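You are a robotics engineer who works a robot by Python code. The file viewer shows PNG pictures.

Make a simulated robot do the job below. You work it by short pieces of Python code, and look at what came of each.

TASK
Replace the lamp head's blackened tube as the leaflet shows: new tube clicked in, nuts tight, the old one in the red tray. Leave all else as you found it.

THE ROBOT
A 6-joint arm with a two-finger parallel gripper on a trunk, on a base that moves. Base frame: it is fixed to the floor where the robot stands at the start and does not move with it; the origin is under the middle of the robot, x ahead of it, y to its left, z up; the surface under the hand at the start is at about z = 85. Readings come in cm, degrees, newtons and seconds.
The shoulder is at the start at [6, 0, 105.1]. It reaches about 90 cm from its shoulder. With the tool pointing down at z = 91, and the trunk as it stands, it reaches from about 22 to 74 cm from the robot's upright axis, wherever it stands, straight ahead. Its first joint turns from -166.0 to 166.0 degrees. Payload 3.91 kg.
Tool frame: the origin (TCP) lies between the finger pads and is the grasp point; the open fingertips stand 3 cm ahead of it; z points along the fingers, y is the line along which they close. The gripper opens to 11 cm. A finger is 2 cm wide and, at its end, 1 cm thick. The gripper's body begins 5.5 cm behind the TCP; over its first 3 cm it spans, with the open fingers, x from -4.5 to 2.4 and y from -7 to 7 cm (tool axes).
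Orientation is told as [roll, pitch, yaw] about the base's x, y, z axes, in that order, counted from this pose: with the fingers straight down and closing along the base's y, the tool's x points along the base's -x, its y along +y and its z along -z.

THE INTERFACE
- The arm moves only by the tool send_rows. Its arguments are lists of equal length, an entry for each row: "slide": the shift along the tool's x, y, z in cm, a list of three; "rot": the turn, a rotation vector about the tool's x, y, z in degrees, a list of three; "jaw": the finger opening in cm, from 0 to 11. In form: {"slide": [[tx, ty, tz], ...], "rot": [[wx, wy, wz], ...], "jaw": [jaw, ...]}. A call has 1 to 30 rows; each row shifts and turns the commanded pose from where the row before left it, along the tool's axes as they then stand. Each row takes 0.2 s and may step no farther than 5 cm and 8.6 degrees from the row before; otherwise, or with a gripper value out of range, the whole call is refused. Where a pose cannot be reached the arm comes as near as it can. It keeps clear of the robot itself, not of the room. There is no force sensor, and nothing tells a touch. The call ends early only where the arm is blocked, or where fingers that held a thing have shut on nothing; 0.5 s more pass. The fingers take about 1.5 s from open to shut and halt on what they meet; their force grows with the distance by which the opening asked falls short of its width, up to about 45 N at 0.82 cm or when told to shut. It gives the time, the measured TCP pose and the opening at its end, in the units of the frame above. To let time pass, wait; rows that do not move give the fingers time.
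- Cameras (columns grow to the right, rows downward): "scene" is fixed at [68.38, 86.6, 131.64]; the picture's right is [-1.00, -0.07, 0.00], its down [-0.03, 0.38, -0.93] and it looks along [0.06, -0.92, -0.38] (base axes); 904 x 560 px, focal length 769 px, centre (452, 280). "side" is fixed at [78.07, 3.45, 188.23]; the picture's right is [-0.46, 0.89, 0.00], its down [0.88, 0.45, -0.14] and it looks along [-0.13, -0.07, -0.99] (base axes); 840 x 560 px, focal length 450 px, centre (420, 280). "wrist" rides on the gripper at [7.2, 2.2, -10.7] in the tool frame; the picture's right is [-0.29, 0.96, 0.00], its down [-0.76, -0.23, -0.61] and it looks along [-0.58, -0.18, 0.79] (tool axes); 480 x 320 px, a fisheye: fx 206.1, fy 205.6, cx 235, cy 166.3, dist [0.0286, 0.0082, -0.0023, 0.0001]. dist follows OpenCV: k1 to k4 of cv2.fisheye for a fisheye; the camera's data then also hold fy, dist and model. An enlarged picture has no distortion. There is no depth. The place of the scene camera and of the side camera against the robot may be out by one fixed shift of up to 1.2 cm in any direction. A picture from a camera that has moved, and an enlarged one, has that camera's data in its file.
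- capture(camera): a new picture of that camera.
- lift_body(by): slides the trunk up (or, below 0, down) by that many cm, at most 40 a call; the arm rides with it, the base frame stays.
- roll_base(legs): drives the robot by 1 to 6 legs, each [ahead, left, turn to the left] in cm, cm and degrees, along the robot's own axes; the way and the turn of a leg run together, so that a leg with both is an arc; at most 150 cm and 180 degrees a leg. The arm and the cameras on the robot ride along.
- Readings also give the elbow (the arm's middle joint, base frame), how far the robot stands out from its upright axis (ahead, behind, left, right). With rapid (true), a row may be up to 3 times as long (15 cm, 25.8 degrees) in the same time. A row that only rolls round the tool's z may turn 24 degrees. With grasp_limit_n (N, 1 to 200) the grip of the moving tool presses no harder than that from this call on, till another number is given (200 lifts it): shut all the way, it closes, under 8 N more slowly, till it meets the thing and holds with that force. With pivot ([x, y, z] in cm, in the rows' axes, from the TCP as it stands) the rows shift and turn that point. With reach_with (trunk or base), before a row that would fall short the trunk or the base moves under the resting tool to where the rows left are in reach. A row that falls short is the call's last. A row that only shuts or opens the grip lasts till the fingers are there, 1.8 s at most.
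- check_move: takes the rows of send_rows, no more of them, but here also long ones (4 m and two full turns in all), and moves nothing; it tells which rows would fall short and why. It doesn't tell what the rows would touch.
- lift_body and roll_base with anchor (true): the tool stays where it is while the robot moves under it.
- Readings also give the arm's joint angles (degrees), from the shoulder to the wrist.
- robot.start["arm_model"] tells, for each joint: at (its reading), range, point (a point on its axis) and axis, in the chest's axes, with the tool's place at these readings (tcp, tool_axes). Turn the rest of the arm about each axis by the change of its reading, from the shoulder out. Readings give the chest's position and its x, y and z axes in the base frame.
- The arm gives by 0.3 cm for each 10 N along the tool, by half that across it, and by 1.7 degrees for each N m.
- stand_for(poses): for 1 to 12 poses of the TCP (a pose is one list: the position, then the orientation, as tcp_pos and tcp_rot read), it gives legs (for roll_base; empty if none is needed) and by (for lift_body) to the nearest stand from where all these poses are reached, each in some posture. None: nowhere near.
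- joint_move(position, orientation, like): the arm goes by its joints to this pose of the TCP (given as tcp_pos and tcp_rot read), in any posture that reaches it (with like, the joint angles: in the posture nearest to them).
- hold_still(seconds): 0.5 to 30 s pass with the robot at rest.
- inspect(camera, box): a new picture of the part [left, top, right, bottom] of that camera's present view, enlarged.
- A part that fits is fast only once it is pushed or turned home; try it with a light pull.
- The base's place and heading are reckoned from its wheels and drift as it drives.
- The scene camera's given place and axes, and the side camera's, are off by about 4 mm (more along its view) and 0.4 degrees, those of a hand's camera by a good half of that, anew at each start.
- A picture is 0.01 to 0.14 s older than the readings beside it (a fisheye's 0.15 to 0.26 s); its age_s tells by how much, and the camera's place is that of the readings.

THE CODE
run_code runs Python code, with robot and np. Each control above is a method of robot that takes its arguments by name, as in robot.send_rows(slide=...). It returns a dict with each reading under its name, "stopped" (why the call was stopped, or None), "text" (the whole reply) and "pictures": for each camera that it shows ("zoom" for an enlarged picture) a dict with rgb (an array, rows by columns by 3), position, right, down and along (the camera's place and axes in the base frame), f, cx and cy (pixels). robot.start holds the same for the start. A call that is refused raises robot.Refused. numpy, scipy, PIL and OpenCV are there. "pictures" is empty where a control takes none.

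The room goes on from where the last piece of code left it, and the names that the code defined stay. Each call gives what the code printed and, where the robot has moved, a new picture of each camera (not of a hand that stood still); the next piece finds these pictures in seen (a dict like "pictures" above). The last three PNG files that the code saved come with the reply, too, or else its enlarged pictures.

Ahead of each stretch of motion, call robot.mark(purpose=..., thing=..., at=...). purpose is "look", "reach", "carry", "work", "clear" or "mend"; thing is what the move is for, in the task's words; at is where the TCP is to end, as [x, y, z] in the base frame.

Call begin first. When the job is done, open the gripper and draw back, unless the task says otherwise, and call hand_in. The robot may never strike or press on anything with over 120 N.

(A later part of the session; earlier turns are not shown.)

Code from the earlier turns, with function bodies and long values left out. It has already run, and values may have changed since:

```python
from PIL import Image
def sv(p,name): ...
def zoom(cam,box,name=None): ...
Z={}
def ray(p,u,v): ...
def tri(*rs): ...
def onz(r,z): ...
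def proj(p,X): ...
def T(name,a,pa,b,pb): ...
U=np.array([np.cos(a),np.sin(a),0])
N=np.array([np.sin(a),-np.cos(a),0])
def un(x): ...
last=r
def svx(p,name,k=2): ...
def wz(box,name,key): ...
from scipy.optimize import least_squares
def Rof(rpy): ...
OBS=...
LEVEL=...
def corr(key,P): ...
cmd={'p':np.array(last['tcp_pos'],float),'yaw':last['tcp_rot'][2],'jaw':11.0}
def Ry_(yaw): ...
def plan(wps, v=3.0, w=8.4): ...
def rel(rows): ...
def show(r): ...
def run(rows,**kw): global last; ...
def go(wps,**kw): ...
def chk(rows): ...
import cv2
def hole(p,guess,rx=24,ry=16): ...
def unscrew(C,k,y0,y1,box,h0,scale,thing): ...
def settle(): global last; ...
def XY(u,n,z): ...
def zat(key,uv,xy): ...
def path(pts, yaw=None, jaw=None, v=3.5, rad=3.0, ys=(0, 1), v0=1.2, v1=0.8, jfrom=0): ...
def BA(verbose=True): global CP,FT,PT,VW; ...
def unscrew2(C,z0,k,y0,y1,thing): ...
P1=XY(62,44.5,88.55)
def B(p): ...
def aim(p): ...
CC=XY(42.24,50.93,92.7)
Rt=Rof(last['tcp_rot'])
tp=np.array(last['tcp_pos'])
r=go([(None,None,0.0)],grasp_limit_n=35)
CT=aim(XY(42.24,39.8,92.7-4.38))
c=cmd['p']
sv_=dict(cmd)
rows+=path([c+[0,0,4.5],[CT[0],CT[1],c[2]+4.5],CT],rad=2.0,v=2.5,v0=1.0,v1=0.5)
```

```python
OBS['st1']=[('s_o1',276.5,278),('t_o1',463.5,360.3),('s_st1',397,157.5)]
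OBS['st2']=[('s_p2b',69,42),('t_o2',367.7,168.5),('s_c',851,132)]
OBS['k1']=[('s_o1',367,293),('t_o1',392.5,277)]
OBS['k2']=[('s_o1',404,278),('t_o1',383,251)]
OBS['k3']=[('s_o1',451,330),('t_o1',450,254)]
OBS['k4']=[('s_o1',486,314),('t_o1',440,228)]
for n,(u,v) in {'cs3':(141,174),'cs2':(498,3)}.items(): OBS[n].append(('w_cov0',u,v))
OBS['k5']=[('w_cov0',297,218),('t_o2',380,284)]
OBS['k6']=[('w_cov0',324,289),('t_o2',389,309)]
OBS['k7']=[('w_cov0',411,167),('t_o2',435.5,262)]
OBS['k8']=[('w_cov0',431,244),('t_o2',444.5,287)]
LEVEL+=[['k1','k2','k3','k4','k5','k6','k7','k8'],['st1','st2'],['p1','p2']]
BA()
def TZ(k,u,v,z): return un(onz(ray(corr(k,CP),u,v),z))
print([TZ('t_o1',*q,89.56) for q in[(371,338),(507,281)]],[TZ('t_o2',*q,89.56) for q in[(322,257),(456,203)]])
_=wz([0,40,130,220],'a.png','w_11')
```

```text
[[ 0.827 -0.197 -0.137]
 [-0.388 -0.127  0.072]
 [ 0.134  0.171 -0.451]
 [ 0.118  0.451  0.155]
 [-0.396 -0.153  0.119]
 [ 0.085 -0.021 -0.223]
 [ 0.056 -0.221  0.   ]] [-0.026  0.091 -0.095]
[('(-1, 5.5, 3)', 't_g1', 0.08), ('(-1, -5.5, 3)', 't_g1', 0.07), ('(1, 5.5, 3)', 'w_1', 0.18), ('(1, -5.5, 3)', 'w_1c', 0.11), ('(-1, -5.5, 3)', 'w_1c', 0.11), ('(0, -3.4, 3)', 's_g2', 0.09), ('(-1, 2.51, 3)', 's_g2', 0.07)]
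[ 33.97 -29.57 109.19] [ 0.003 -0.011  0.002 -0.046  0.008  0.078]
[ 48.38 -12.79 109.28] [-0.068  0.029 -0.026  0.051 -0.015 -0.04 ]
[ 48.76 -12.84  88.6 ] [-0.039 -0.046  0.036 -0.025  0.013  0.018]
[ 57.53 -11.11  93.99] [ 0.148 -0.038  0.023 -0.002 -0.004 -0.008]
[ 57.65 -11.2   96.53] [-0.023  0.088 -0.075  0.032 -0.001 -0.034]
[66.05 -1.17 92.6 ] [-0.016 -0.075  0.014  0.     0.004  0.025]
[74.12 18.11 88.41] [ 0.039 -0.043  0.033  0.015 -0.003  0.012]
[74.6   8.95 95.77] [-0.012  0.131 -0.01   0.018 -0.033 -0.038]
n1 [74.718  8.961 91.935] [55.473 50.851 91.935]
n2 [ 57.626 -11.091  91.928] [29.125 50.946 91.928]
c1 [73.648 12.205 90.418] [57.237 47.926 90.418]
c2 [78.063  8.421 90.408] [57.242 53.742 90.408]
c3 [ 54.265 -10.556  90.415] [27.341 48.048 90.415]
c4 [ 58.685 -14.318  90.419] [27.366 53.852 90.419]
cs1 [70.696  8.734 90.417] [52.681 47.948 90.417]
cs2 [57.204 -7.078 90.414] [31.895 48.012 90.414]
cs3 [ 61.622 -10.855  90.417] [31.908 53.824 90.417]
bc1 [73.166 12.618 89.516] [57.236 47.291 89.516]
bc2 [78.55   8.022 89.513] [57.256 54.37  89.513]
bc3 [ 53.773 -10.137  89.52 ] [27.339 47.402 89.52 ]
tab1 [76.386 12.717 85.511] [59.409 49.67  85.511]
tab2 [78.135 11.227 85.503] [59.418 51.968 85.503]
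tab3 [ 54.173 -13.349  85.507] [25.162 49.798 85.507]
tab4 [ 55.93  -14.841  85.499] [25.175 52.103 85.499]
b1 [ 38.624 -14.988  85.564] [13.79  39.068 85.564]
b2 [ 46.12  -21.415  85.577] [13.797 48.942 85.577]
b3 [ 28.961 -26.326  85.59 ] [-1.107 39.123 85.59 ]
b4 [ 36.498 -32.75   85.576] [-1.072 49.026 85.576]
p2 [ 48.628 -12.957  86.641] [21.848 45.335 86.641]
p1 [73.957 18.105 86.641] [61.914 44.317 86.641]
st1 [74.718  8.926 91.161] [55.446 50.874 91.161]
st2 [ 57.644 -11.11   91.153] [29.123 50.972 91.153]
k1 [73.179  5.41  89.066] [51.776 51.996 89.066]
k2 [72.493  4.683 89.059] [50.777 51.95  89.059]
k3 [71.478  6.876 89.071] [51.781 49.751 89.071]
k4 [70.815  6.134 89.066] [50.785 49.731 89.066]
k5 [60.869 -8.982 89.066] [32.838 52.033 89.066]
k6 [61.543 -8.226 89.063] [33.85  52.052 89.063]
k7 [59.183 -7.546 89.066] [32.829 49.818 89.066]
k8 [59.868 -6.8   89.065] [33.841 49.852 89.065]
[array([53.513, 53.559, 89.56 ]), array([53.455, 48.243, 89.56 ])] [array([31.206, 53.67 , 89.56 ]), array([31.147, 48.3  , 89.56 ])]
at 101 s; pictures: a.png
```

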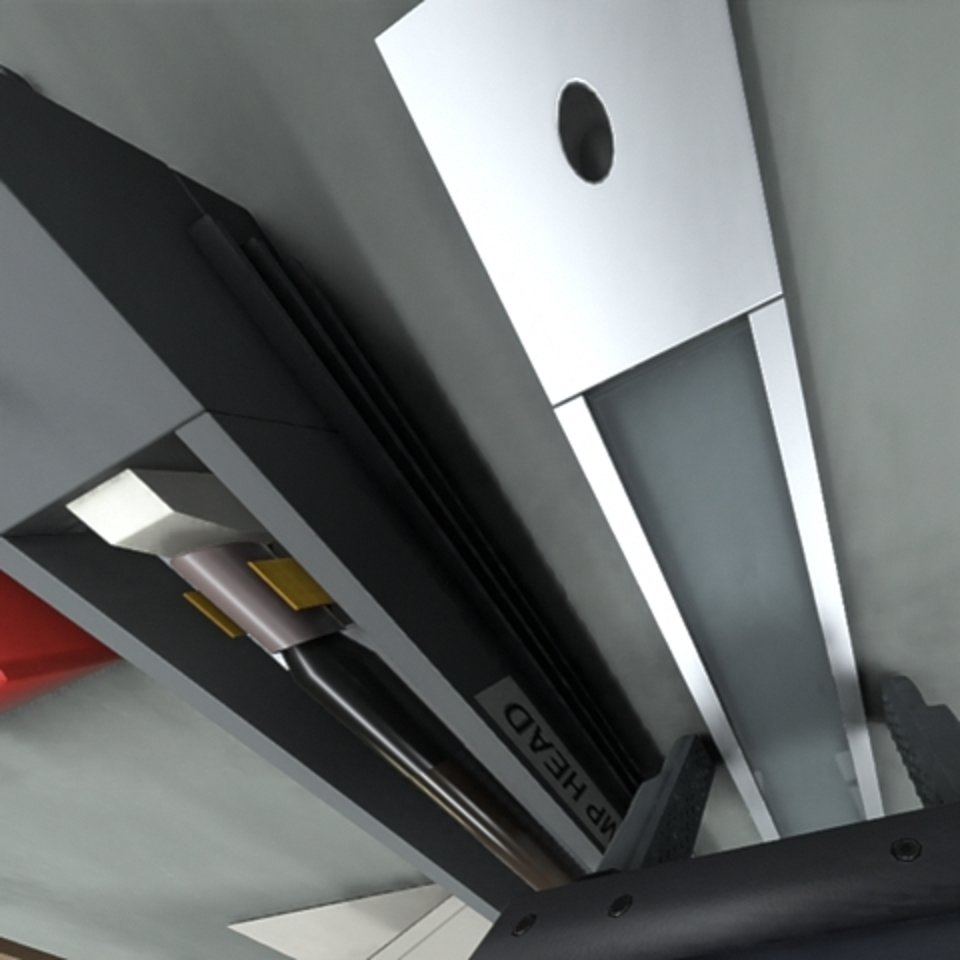

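```python
def fit_tube(sil,x0,uc):
    # x: n at uc, z, slope dn/du, r_glass, r_cap
    def res(x):
        A=XY(uc,x[0],x[1]);D=U+N*x[2];D/=np.linalg.norm(D);r=[]
        for k,u,v,w in sil:
            o,d=ray(corr(k,CP),u,v);c=np.cross(d,D);c/=np.linalg.norm(c)
            r.append(abs((o-A)@c)-(x[3] if w=='g' else x[4]))
        return r
    s=least_squares(res,x0);print(s.x,np.array(s.fun));return s.x
old=fit_tube([('s_o1',585,200,'g'),('s_o1',820,83,'g'),('s_o1',420,283.5,'c'),('t_o1',341,135,'g'),('t_o1',386,118,'g'),('t_o2',439,419,'g'),('t_o2',483,401,'g'),('t_o1',386,233,'c'),('t_o1',424,218,'c'),('t_o2',385,270,'c'),('t_o2',422,256,'c'),('w_cov0',357,316,'c'),('w_cov0',429,289,'c'),('w_11',215,602,'c')],[50.9,88.4,0,.85,.75],42.3)
new=fit_tube([('s_tube',500,244,'g'),('s_tube',560,296,'g'),('t_tube',457,280,'g'),('t_tube',495,260,'g'),('t_tube',373,66,'c'),('t_tube',405,51,'c'),('t_tube',547,474,'c'),('t_tube',580,461,'c'),('w_1b',560,374,'g'),('w_1b',530,447,'g'),('w_7',694,145,'c'),('w_7',848,80,'c'),('w_7',723,360,'c'),('w_7',859,318,'c')],[40.8,87.8,0,.85,.75],6.4)
def overlay(key,A,D,rings,name,scale=1):
    p=corr(key,CP);im=np.asarray(Z[key]['rgb']).astype(np.uint8).copy()
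    if key[0]=='w': im=cv2.resize(im,None,fx=2,fy=2,interpolation=cv2.INTER_CUBIC)
    D=D/np.linalg.norm(D);e1=np.cross(D,[0,0,1.]) if abs(D[2])<0.9 else np.cross(D,[1.,0,0]);e1/=np.linalg.norm(e1);e2=np.cross(D,e1)
    for s_,r_ in rings:
        pts=np.array([proj(p,A+D*s_+r_*(np.cos(t)*e1+np.sin(t)*e2)) for t in np.linspace(0,2*np.pi,60)])-0.5
        cv2.polylines(im,[np.round(pts*16).astype(np.int32)],True,(0,255,0),1,cv2.LINE_AA,4)
    Image.fromarray(im).save(name)
RG=[(s*q,.75) for s in(-1,1) for q in(9.9,7.9)]
overlay('w_cov0',XY(42.31,old[0],old[1]),U+N*old[2],RG,'a.png')
overlay('t_tube',XY(6.35,new[0],new[1]),U+N*new[2],RG,'b.png')
overlay('s_tube',XY(6.35,new[0],new[1]),U+N*new[2],RG,'c.png')
for z in (86,86.5,87,87.5): print(z,TZ('t_o2',354,261,z),TZ('t_o2',432,232,z),TZ('t_o2',328,268,z))
```

```text
[50.89  88.557 -0.002  0.881  0.751] [-0.024  0.02   0.054  0.001  0.002  0.069 -0.068 -0.039  0.029 -0.034
  0.011 -0.005  0.025 -0.042]
[41.208 87.612 -0.005  0.896  0.757] [ 0.011  0.025  0.094 -0.087 -0.05   0.039 -0.047  0.004 -0.035 -0.008
 -0.014  0.042  0.011  0.015]
86 [30.994 52.468 86.   ] [31.049 49.267 86.   ] [30.878 53.494 86.   ]
86.5 [31.105 52.49  86.5  ] [31.16  49.305 86.5  ] [30.99  53.511 86.5  ]
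87 [31.217 52.512 87.   ] [31.271 49.343 87.   ] [31.102 53.528 87.   ]
87.5 [31.328 52.534 87.5  ] [31.382 49.381 87.5  ] [31.214 53.545 87.5  ]
at 101 s; pictures: a.png, b.png, c.png
```

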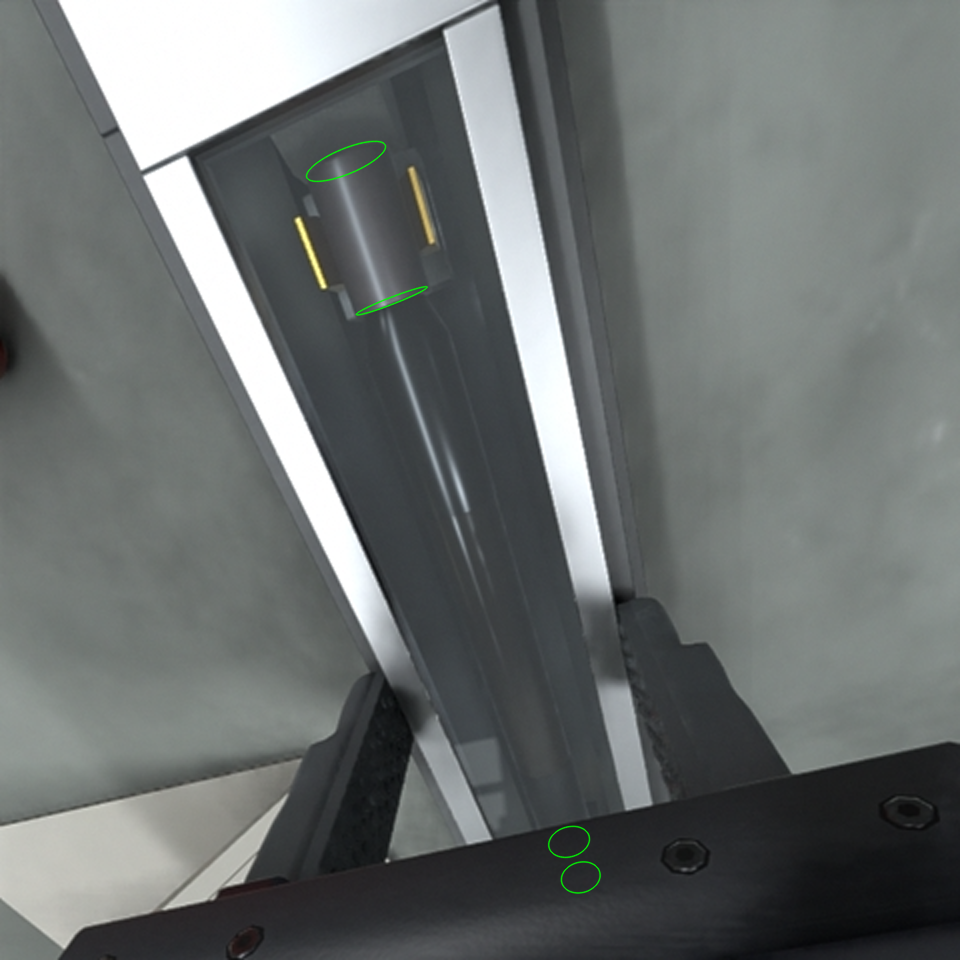

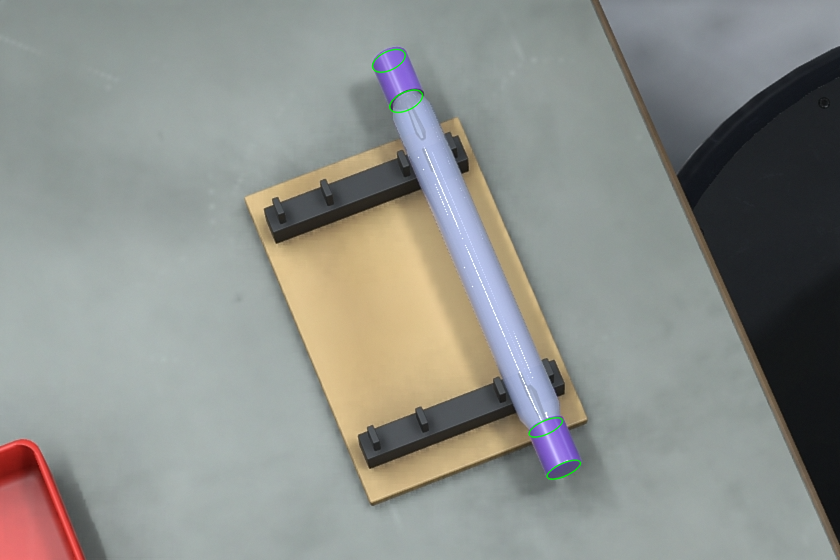

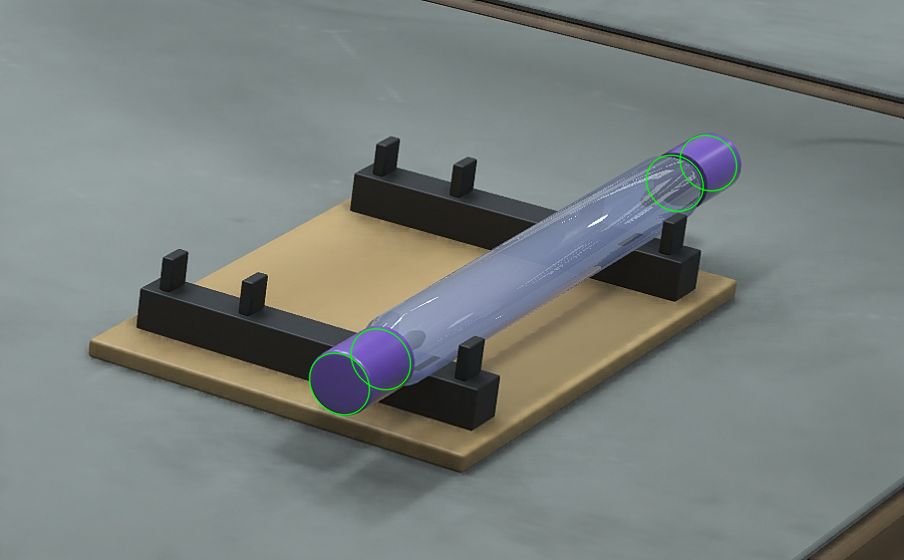

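```python
TO=XY(42.33,50.90,90.45);YL=49.3
robot.mark(purpose="reach",thing="old tube",at=list(TO))
t=aim(TO);c=cmd['p']
rows=path([[c[0],c[1],95.5],[t[0],t[1],95.5],[t[0],t[1],93.1]],yaw=YL,jaw=2.5,rad=2.0,jfrom=0.35,v=2.5)
print(len(rows),[(round(r[0][2],1),r[2]) for r in rows]);run(rows);settle()
_=wz([110,0,350,200],'a.png','w_12')
def intool(key,u,v,zt):
    # point of a wrist picture, in the tool frame, at the tool depth zt
    o,d=ray(corr(key,CP),u,v);R=Rof(Z[key]['rot']);o=R.T@(o-Z[key]['tcp']);d=R.T@d
    return o+d*(zt-o[2])/d[2]
overlay('w_12',XY(42.33,50.9,88.55),U,[(s*q,.75) for s in(-1,1) for q in(9.9,7.9)]+[(q,.9) for q in(-3.5,0,3.5)],'a.png')
Z['s_12']=zoom('scene',[470,270,570,363],'b.png')
Z['s_o2']=zoom('scene',[520,265,620,358],'c.png')
print(un(np.array(last['tcp_pos'])))
```

```text
10 [(np.float64(89.9), 7.3), (np.float64(92.1), 7.3), (np.float64(94.5), 7.3), (np.float64(95.5), 2.5), (np.float64(95.5), 2.5), (np.float64(95.5), 2.5), (np.float64(95.5), 2.5), (np.float64(94.9), 2.5), (np.float64(93.8), 2.5), (np.float64(93.1), 2.5)]
t 103.7 tcp [66.35, -1.12, 92.91] [0.1, 0.0, 49.6] w 2.53 j [21.3, 42.7, 0.0, 79.6, 0.2, 57.7, -71.0] stop None | cmd [66.349 -1.189 93.1  ] 49.3 err [ 0.001  0.069 -0.19 ] 0.3
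t 104.2 tcp [66.35, -1.1, 92.94] [0.1, -0.1, 49.6] w 2.53 j [21.2, 42.6, 0.0, 79.7, 0.2, 57.7, -70.9] stop None | cmd [66.349 -1.189 93.1  ] 49.3 err [ 0.001  0.089 -0.16 ] 0.3
[42.388 51.057 92.94 ]
at 104 s; pictures: scene, wrist, side, a.png, b.png, c.png
```

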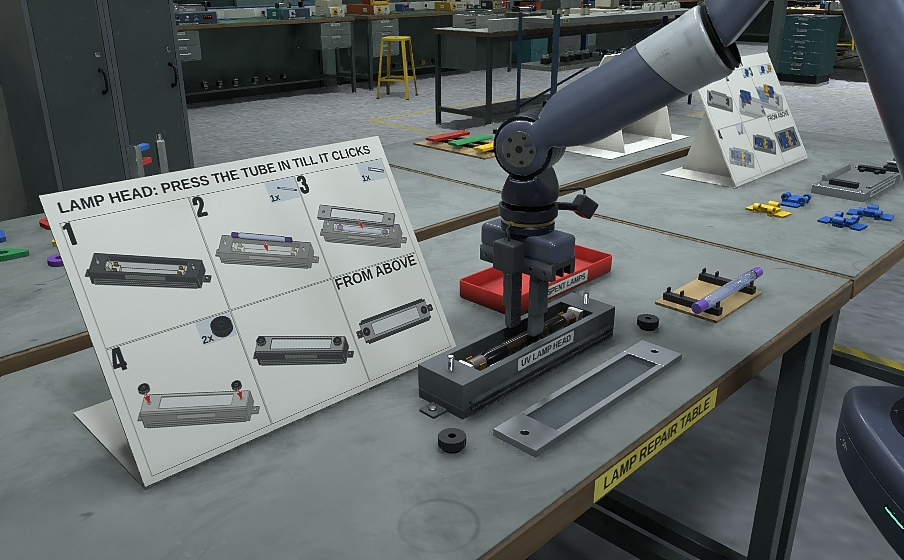

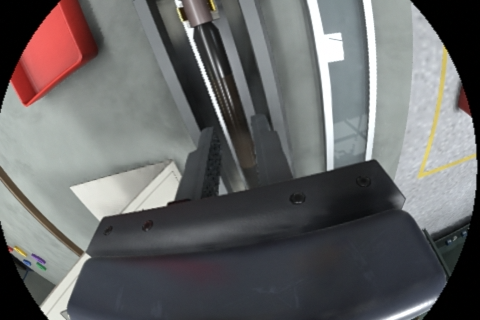

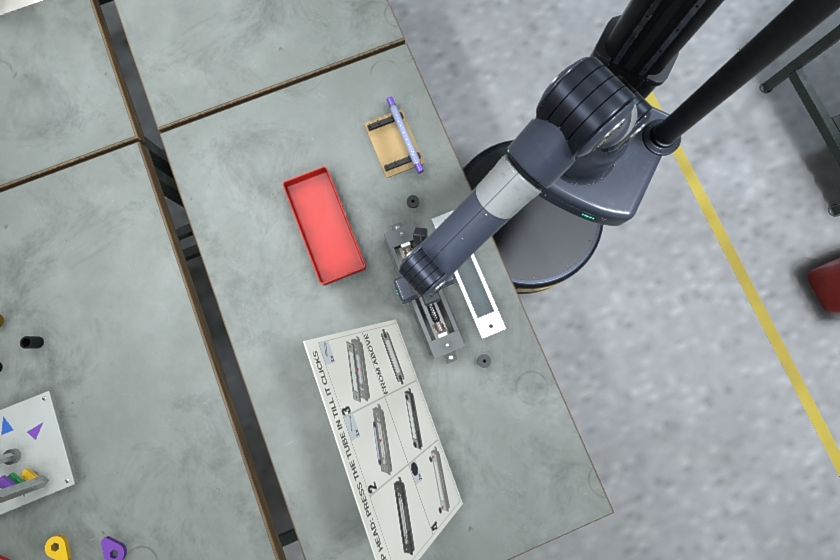

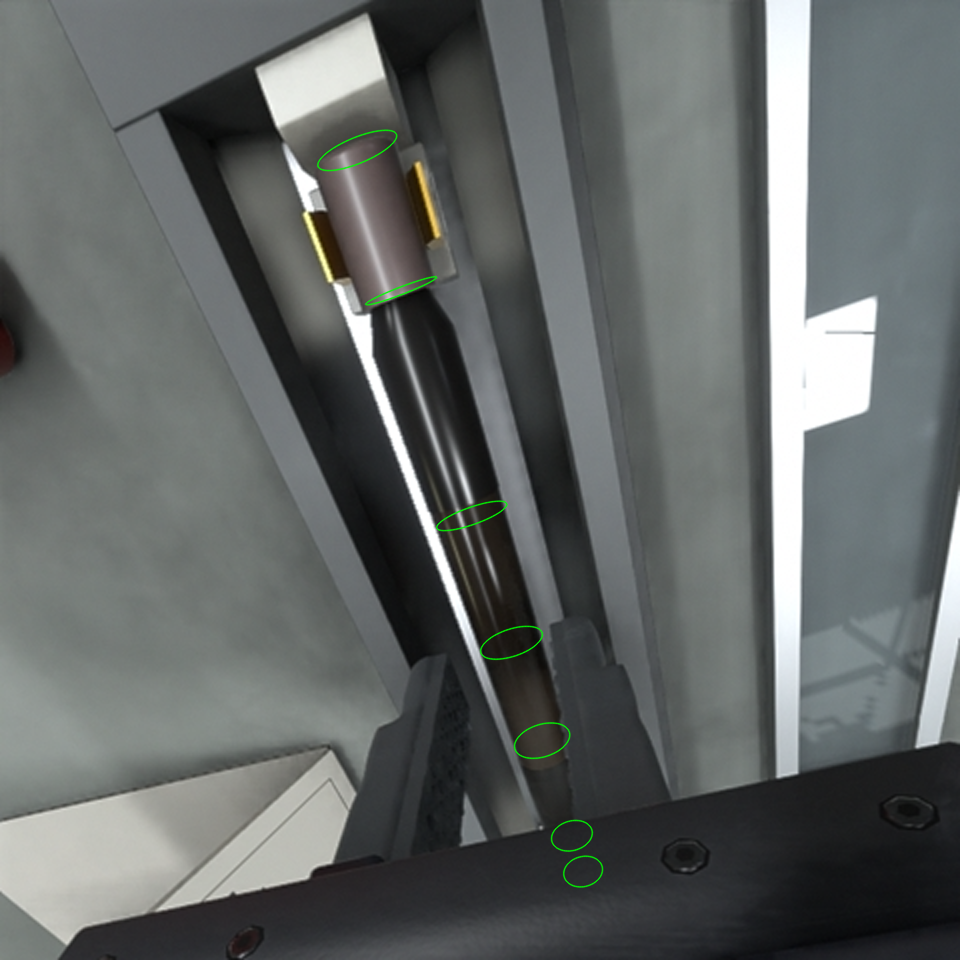

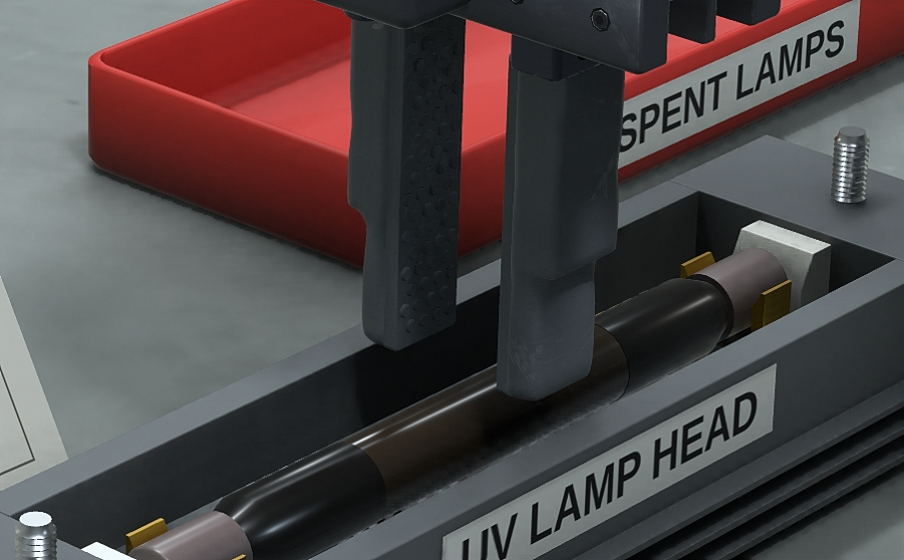

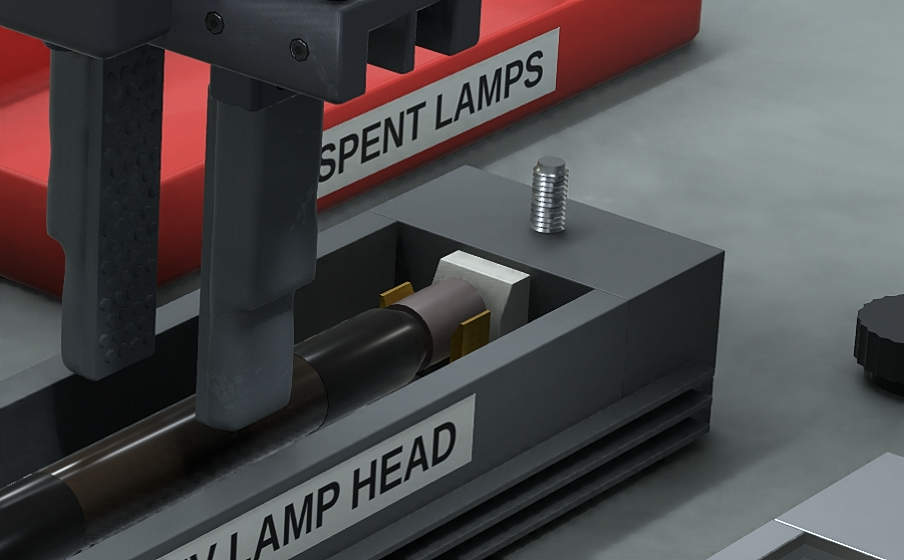

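```python
t=cmd['p']-0.1*N;t[2]=90.5
robot.mark(purpose="reach",thing="old tube",at=list(TO))
go([(t+[0,0,1.7],None,None,0.9),(t,None,None,0.85)])
r=go([(None,None,0.0)],grasp_limit_n=25)
SEAT_CMD=cmd['p'].copy();SEAT_READ=np.array(r['tcp_pos'])
_=wz([110,0,350,200],'a.png','w_seat')
Z['s_seat']=zoom('scene',[470,270,570,363])
assert 1.4<r['width']<2.0
robot.mark(purpose="work",thing="old tube",at=list(TO+[0,0,3]))
go([(t+[0,0,1.6],None,None,0.32),(t+[0,0,3.0],None,None,0.7)])
zoom('scene',[440,270,620,390],'b.png')
_=wz([110,0,350,200],'c.png','w_13')
```

```text
t 105.4 tcp [66.1, -0.97, 90.39] [0.1, -0.1, 49.6] w 2.53 j [21.2, 45.0, 0.0, 80.8, 0.2, 54.2, -70.9] stop None | cmd [66.273 -1.123 90.5  ] 49.3 err [-0.173  0.153 -0.11 ] 0.3
t 106.4 tcp [66.16, -1.1, 90.39] [-0.1, 0.0, 49.5] w 1.67 j [21.1, 45.0, 0.0, 80.7, 0.0, 54.2, -70.8] stop None | cmd [66.273 -1.123 90.5  ] 49.3 err [-0.113  0.023 -0.11 ] 0.2
t 108.2 tcp [66.07, -0.93, 93.44] [0.1, 0.0, 49.6] w 1.67 j [21.1, 42.0, 0.0, 79.9, 0.0, 58.1, -70.7] stop None | cmd [66.273 -1.123 93.5  ] 49.3 err [-0.203  0.193 -0.06 ] 0.3
at 108 s; pictures: scene, wrist, side, a.png, b.png, c.png
```

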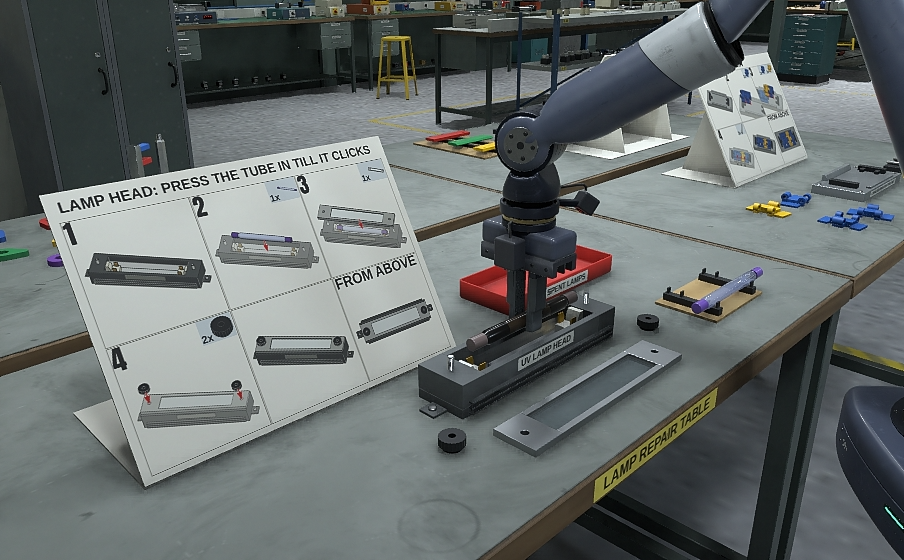

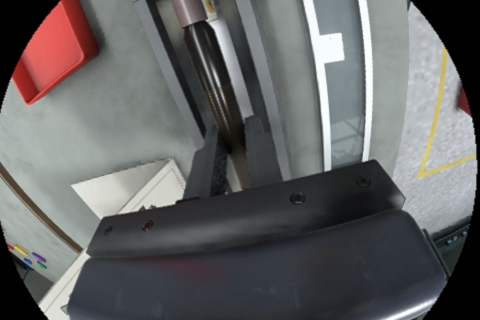

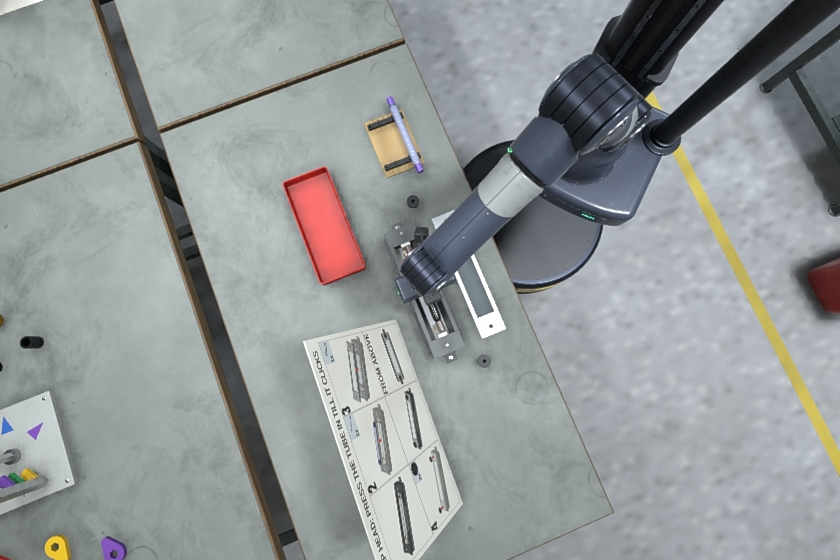

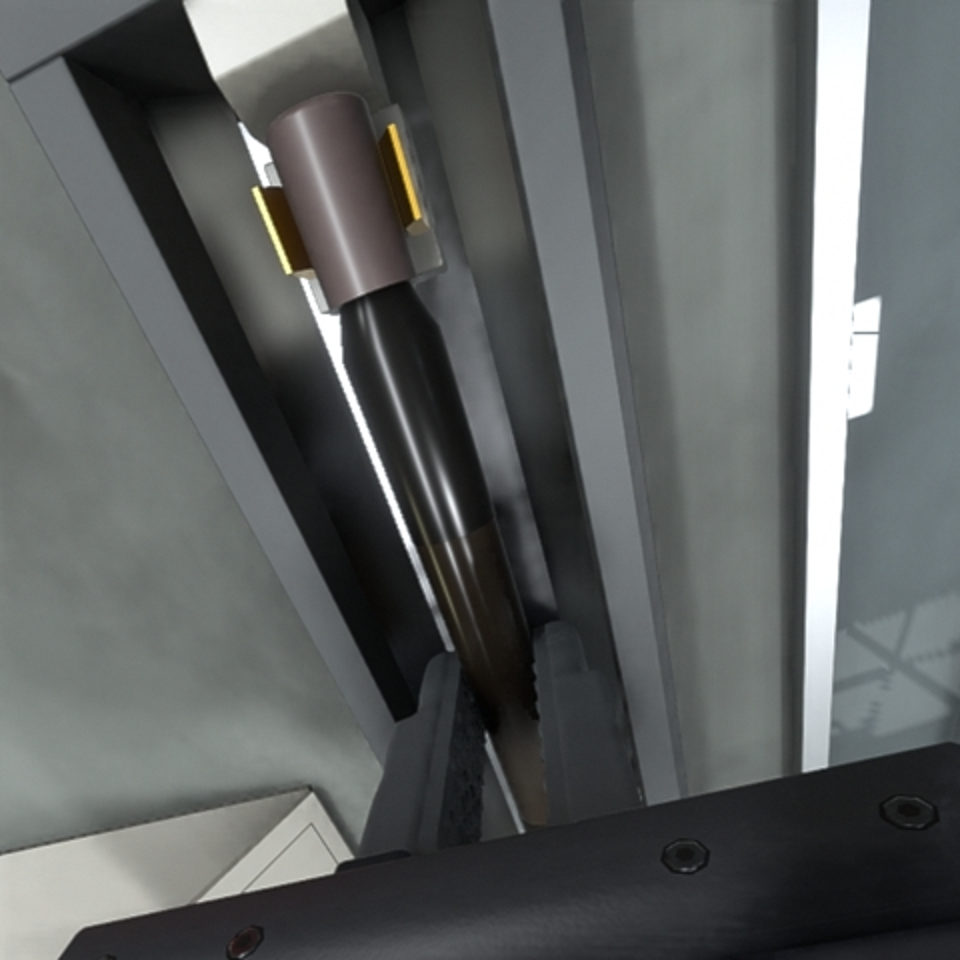

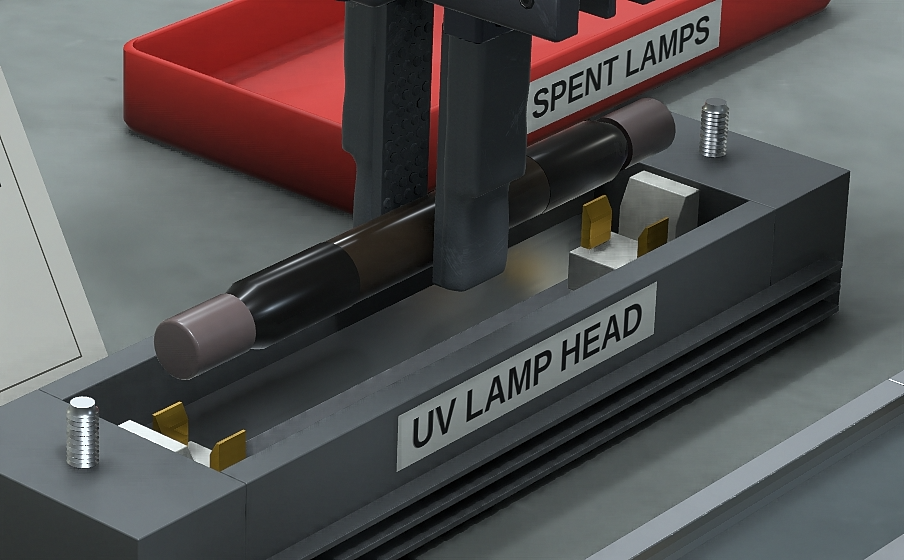

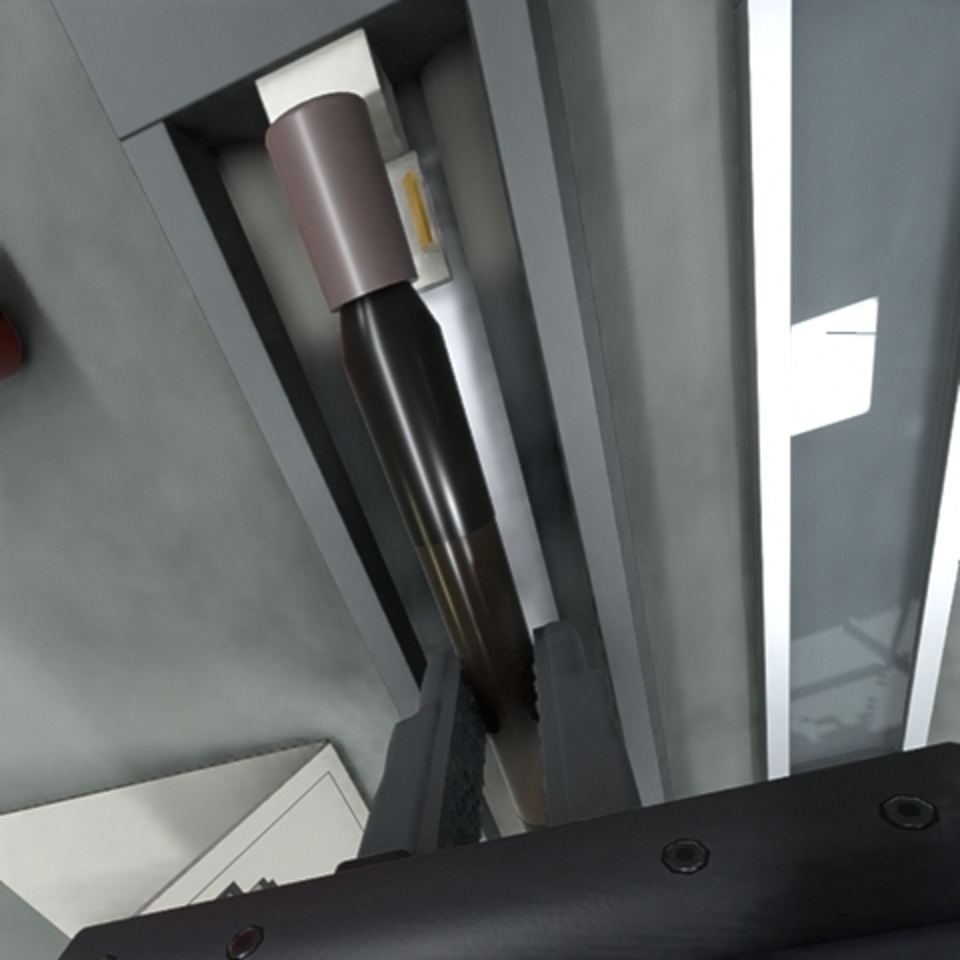

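```python
Z['s_lift']=zoom('scene',[440,270,620,390])
x,e=tri(ray(corr('s_c',CP),93,57),ray(corr('t_tray',CP),404,535));print(un(x),e[0])
x,e=tri(ray(corr('s_c',CP),405,173),ray(corr('t_tray',CP),593,464));print(un(x),e[0])
zr=x[2]
print([TZ('t_tray',*q,zr) for q in[(240,97),(424,29),(594,464),(404,536)]])
print('inner rim',TZ('t_tray',335,65,zr),[TZ('t_tray',341,83,z) for z in(85.2,85.5,85.8)])
Z['s_tray']=zoom('scene',[450,225,620,325],'a.png')
Z['t_tray2']=zoom('side',[270,150,370,243],'b.png')
```

```text
[32.567 71.592 88.204] [ 0.105  0.008 -0.005]
[32.71  61.172 88.179] [ 0.113  0.004 -0.012]
[array([ 7.076, 71.692, 88.179]), array([ 7.131, 61.223, 88.179]), array([32.808, 61.206, 88.179]), array([32.686, 71.687, 88.179])]
inner rim [ 7.269 66.362 88.179] [array([ 6.986, 66.687, 85.2  ]), array([ 7.123, 66.659, 85.5  ]), array([ 7.259, 66.63 , 85.8  ])]
at 108 s; pictures: a.png, b.png
```

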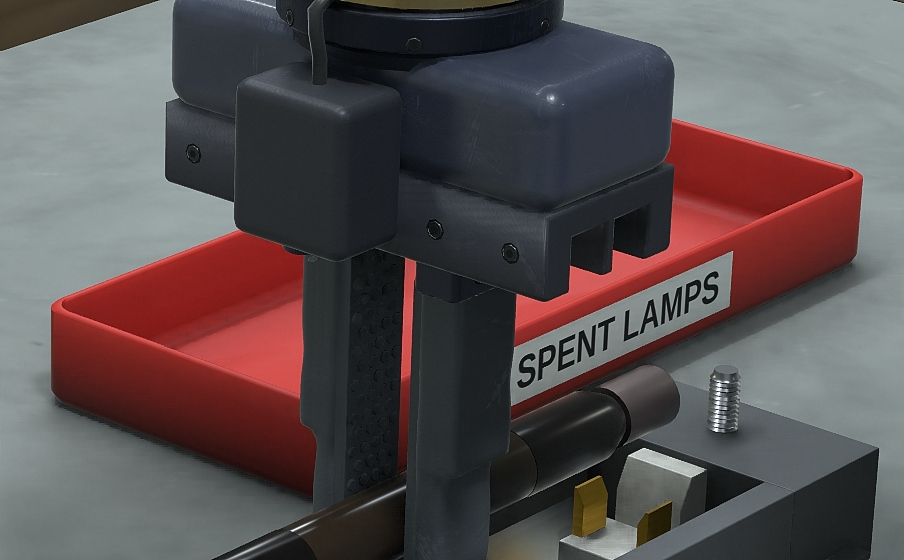

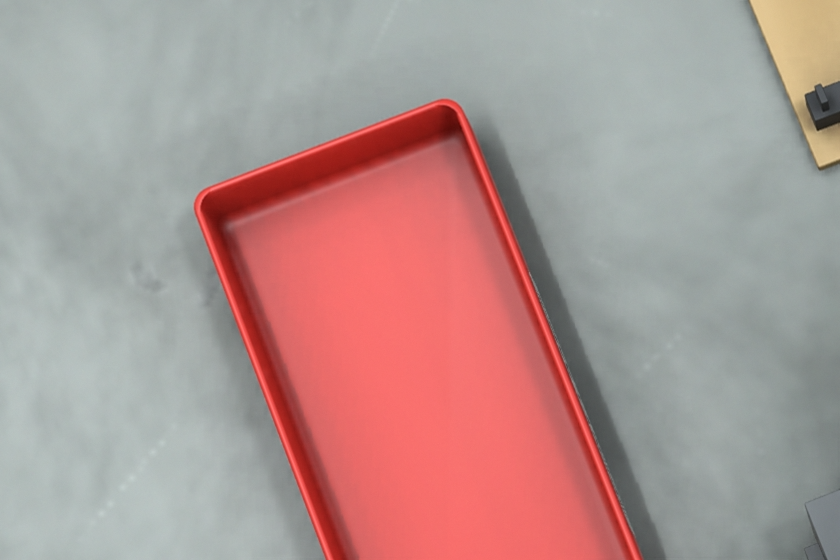

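```python
TR=XY(19.9,66.4,88.52);t=aim(TR)+[0,0,0.15];c=cmd['p']
robot.mark(purpose="carry",thing="old tube",at=list(TR))
rows=path([[c[0],c[1],96.2],[t[0],t[1],95.5],t],rad=2.5,v=3.2,v1=0.5)
print(len(rows));chk(rows);run(rows)
Z['s_tr1']=zoom('scene',[450,225,620,325],'a.png')
_=wz([110,0,350,200],'c.png','w_14')
```

```text
15
every row is in reach
t 111.8 tcp [63.44, -28.1, 88.43] [0.0, 0.0, 49.5] w 1.67 j [46.1, 64.7, 0.0, 45.4, 0.0, 69.9, -95.7] stop None | cmd [ 63.454 -28.209  88.602] 49.3 err [-0.014  0.109 -0.171] 0.2
at 112 s; pictures: scene, wrist, side, a.png, c.png
```

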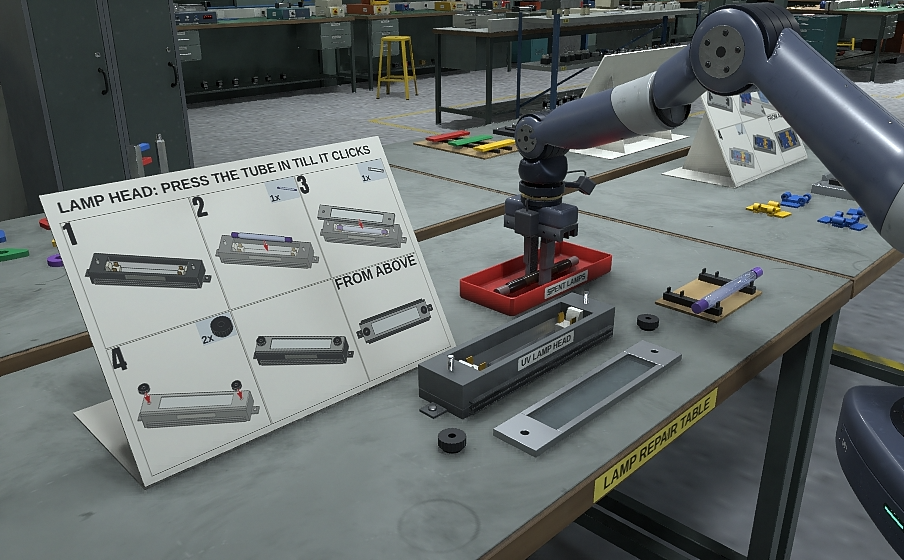

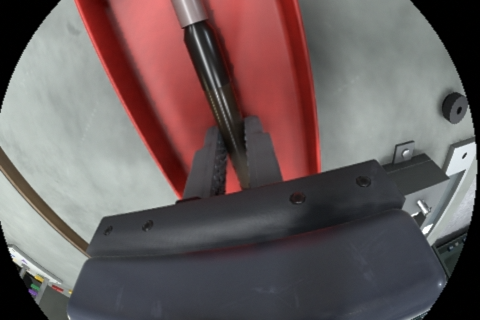

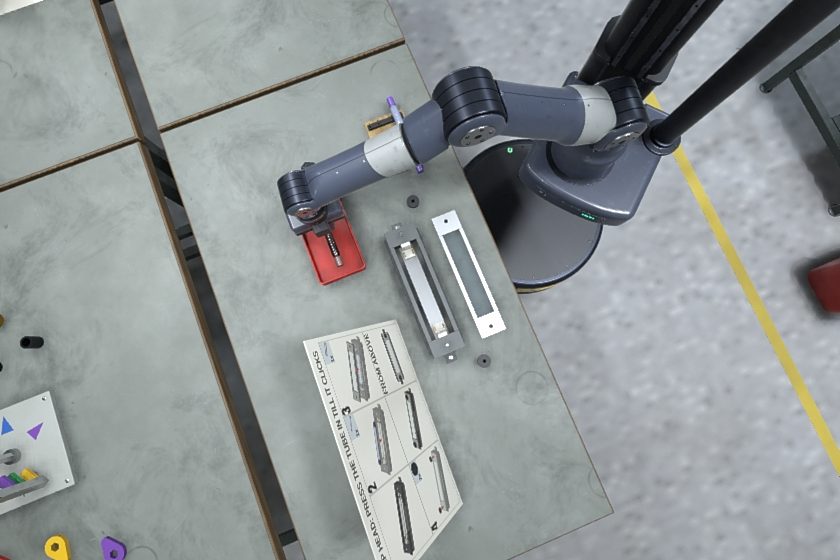

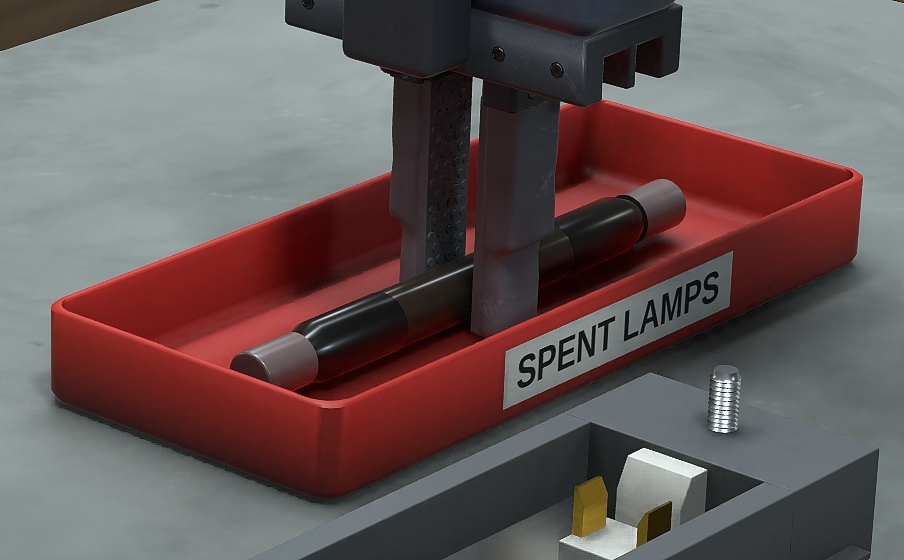

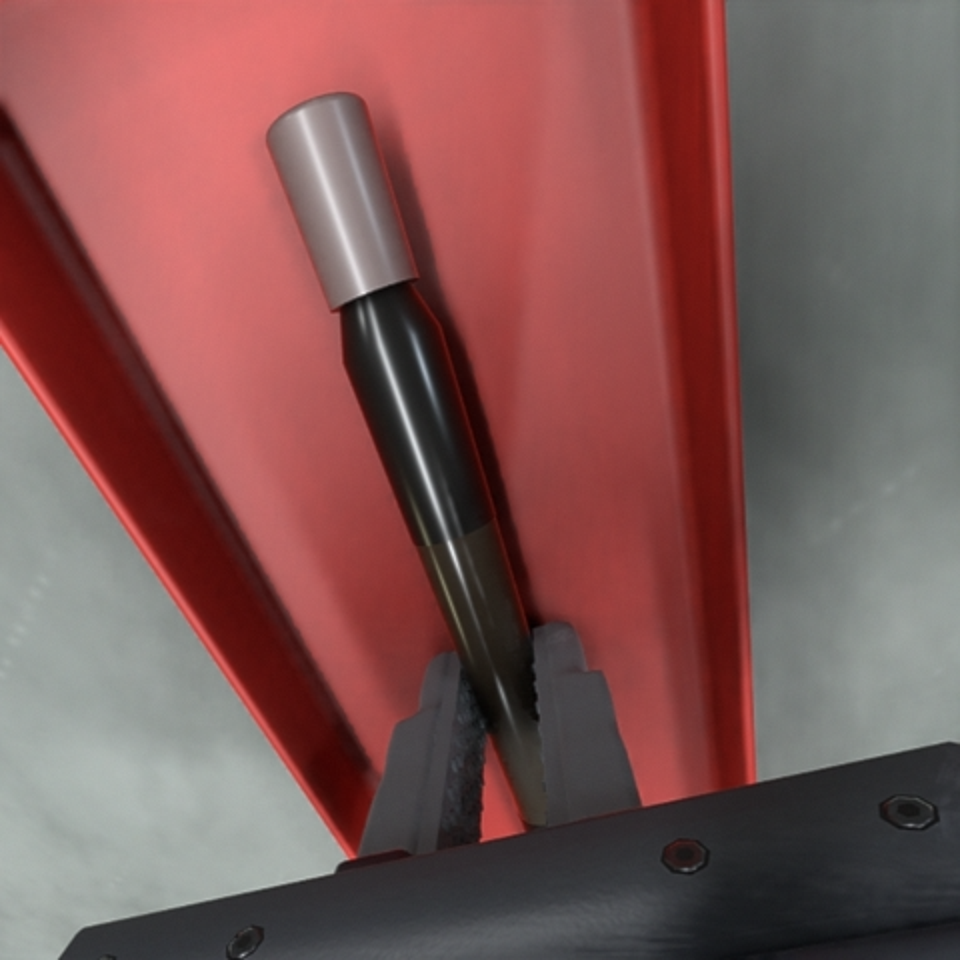

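```python
robot.mark(purpose="clear",thing="old tube",at=list(TR))
go([(None,None,3.2)])
Z['s_tr2']=zoom('scene',[450,225,620,325])
Z['t_e1']=zoom('side',[390,285,490,378]);Z['t_e2']=zoom('side',[360,205,460,298])
TN=XY(6.31,41.21,89.48);t=TN-np.array([-0.1,0.08,-0.05]);c=cmd['p']
robot.mark(purpose="reach",thing="new tube",at=list(TN))
rows=path([[c[0],c[1],94.5],[t[0],t[1],94.5],t],rad=2.0,v=3.5,v1=0.6)
print(len(rows));run(rows);settle()
_=wz([110,0,350,200],'a.png','w_15')
zoom('scene',[640,245,790,338],'b.png')
zoom('side',[270,160,380,290],'c.png')
print(un(np.array(last['tcp_pos'])))
```

```text
t 112.3 tcp [63.42, -28.13, 88.4] [0.1, -0.1, 49.6] w 3.16 j [46.2, 64.8, 0.0, 45.2, 0.0, 70.1, -95.8] stop None | cmd [ 63.454 -28.209  88.602] 49.3 err [-0.034  0.079 -0.201] 0.3
15
t 115.9 tcp [35.38, -22.18, 89.62] [0.1, -0.1, 49.4] w 3.16 j [68.7, 37.7, 0.0, 96.9, 0.0, 45.5, -118.4] stop None | cmd [ 35.477 -22.138  89.53 ] 49.3 err [-0.097 -0.042  0.09 ] 0.1
t 116.4 tcp [35.38, -22.19, 89.65] [0.0, -0.1, 49.4] w 3.16 j [68.7, 37.6, 0.0, 96.9, 0.0, 45.5, -118.3] stop None | cmd [ 35.477 -22.138  89.53 ] 49.3 err [-0.097 -0.052  0.12 ] 0.1
[ 6.212 41.298 89.65 ]
at 116 s; pictures: scene, wrist, side, a.png, b.png, c.png
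```

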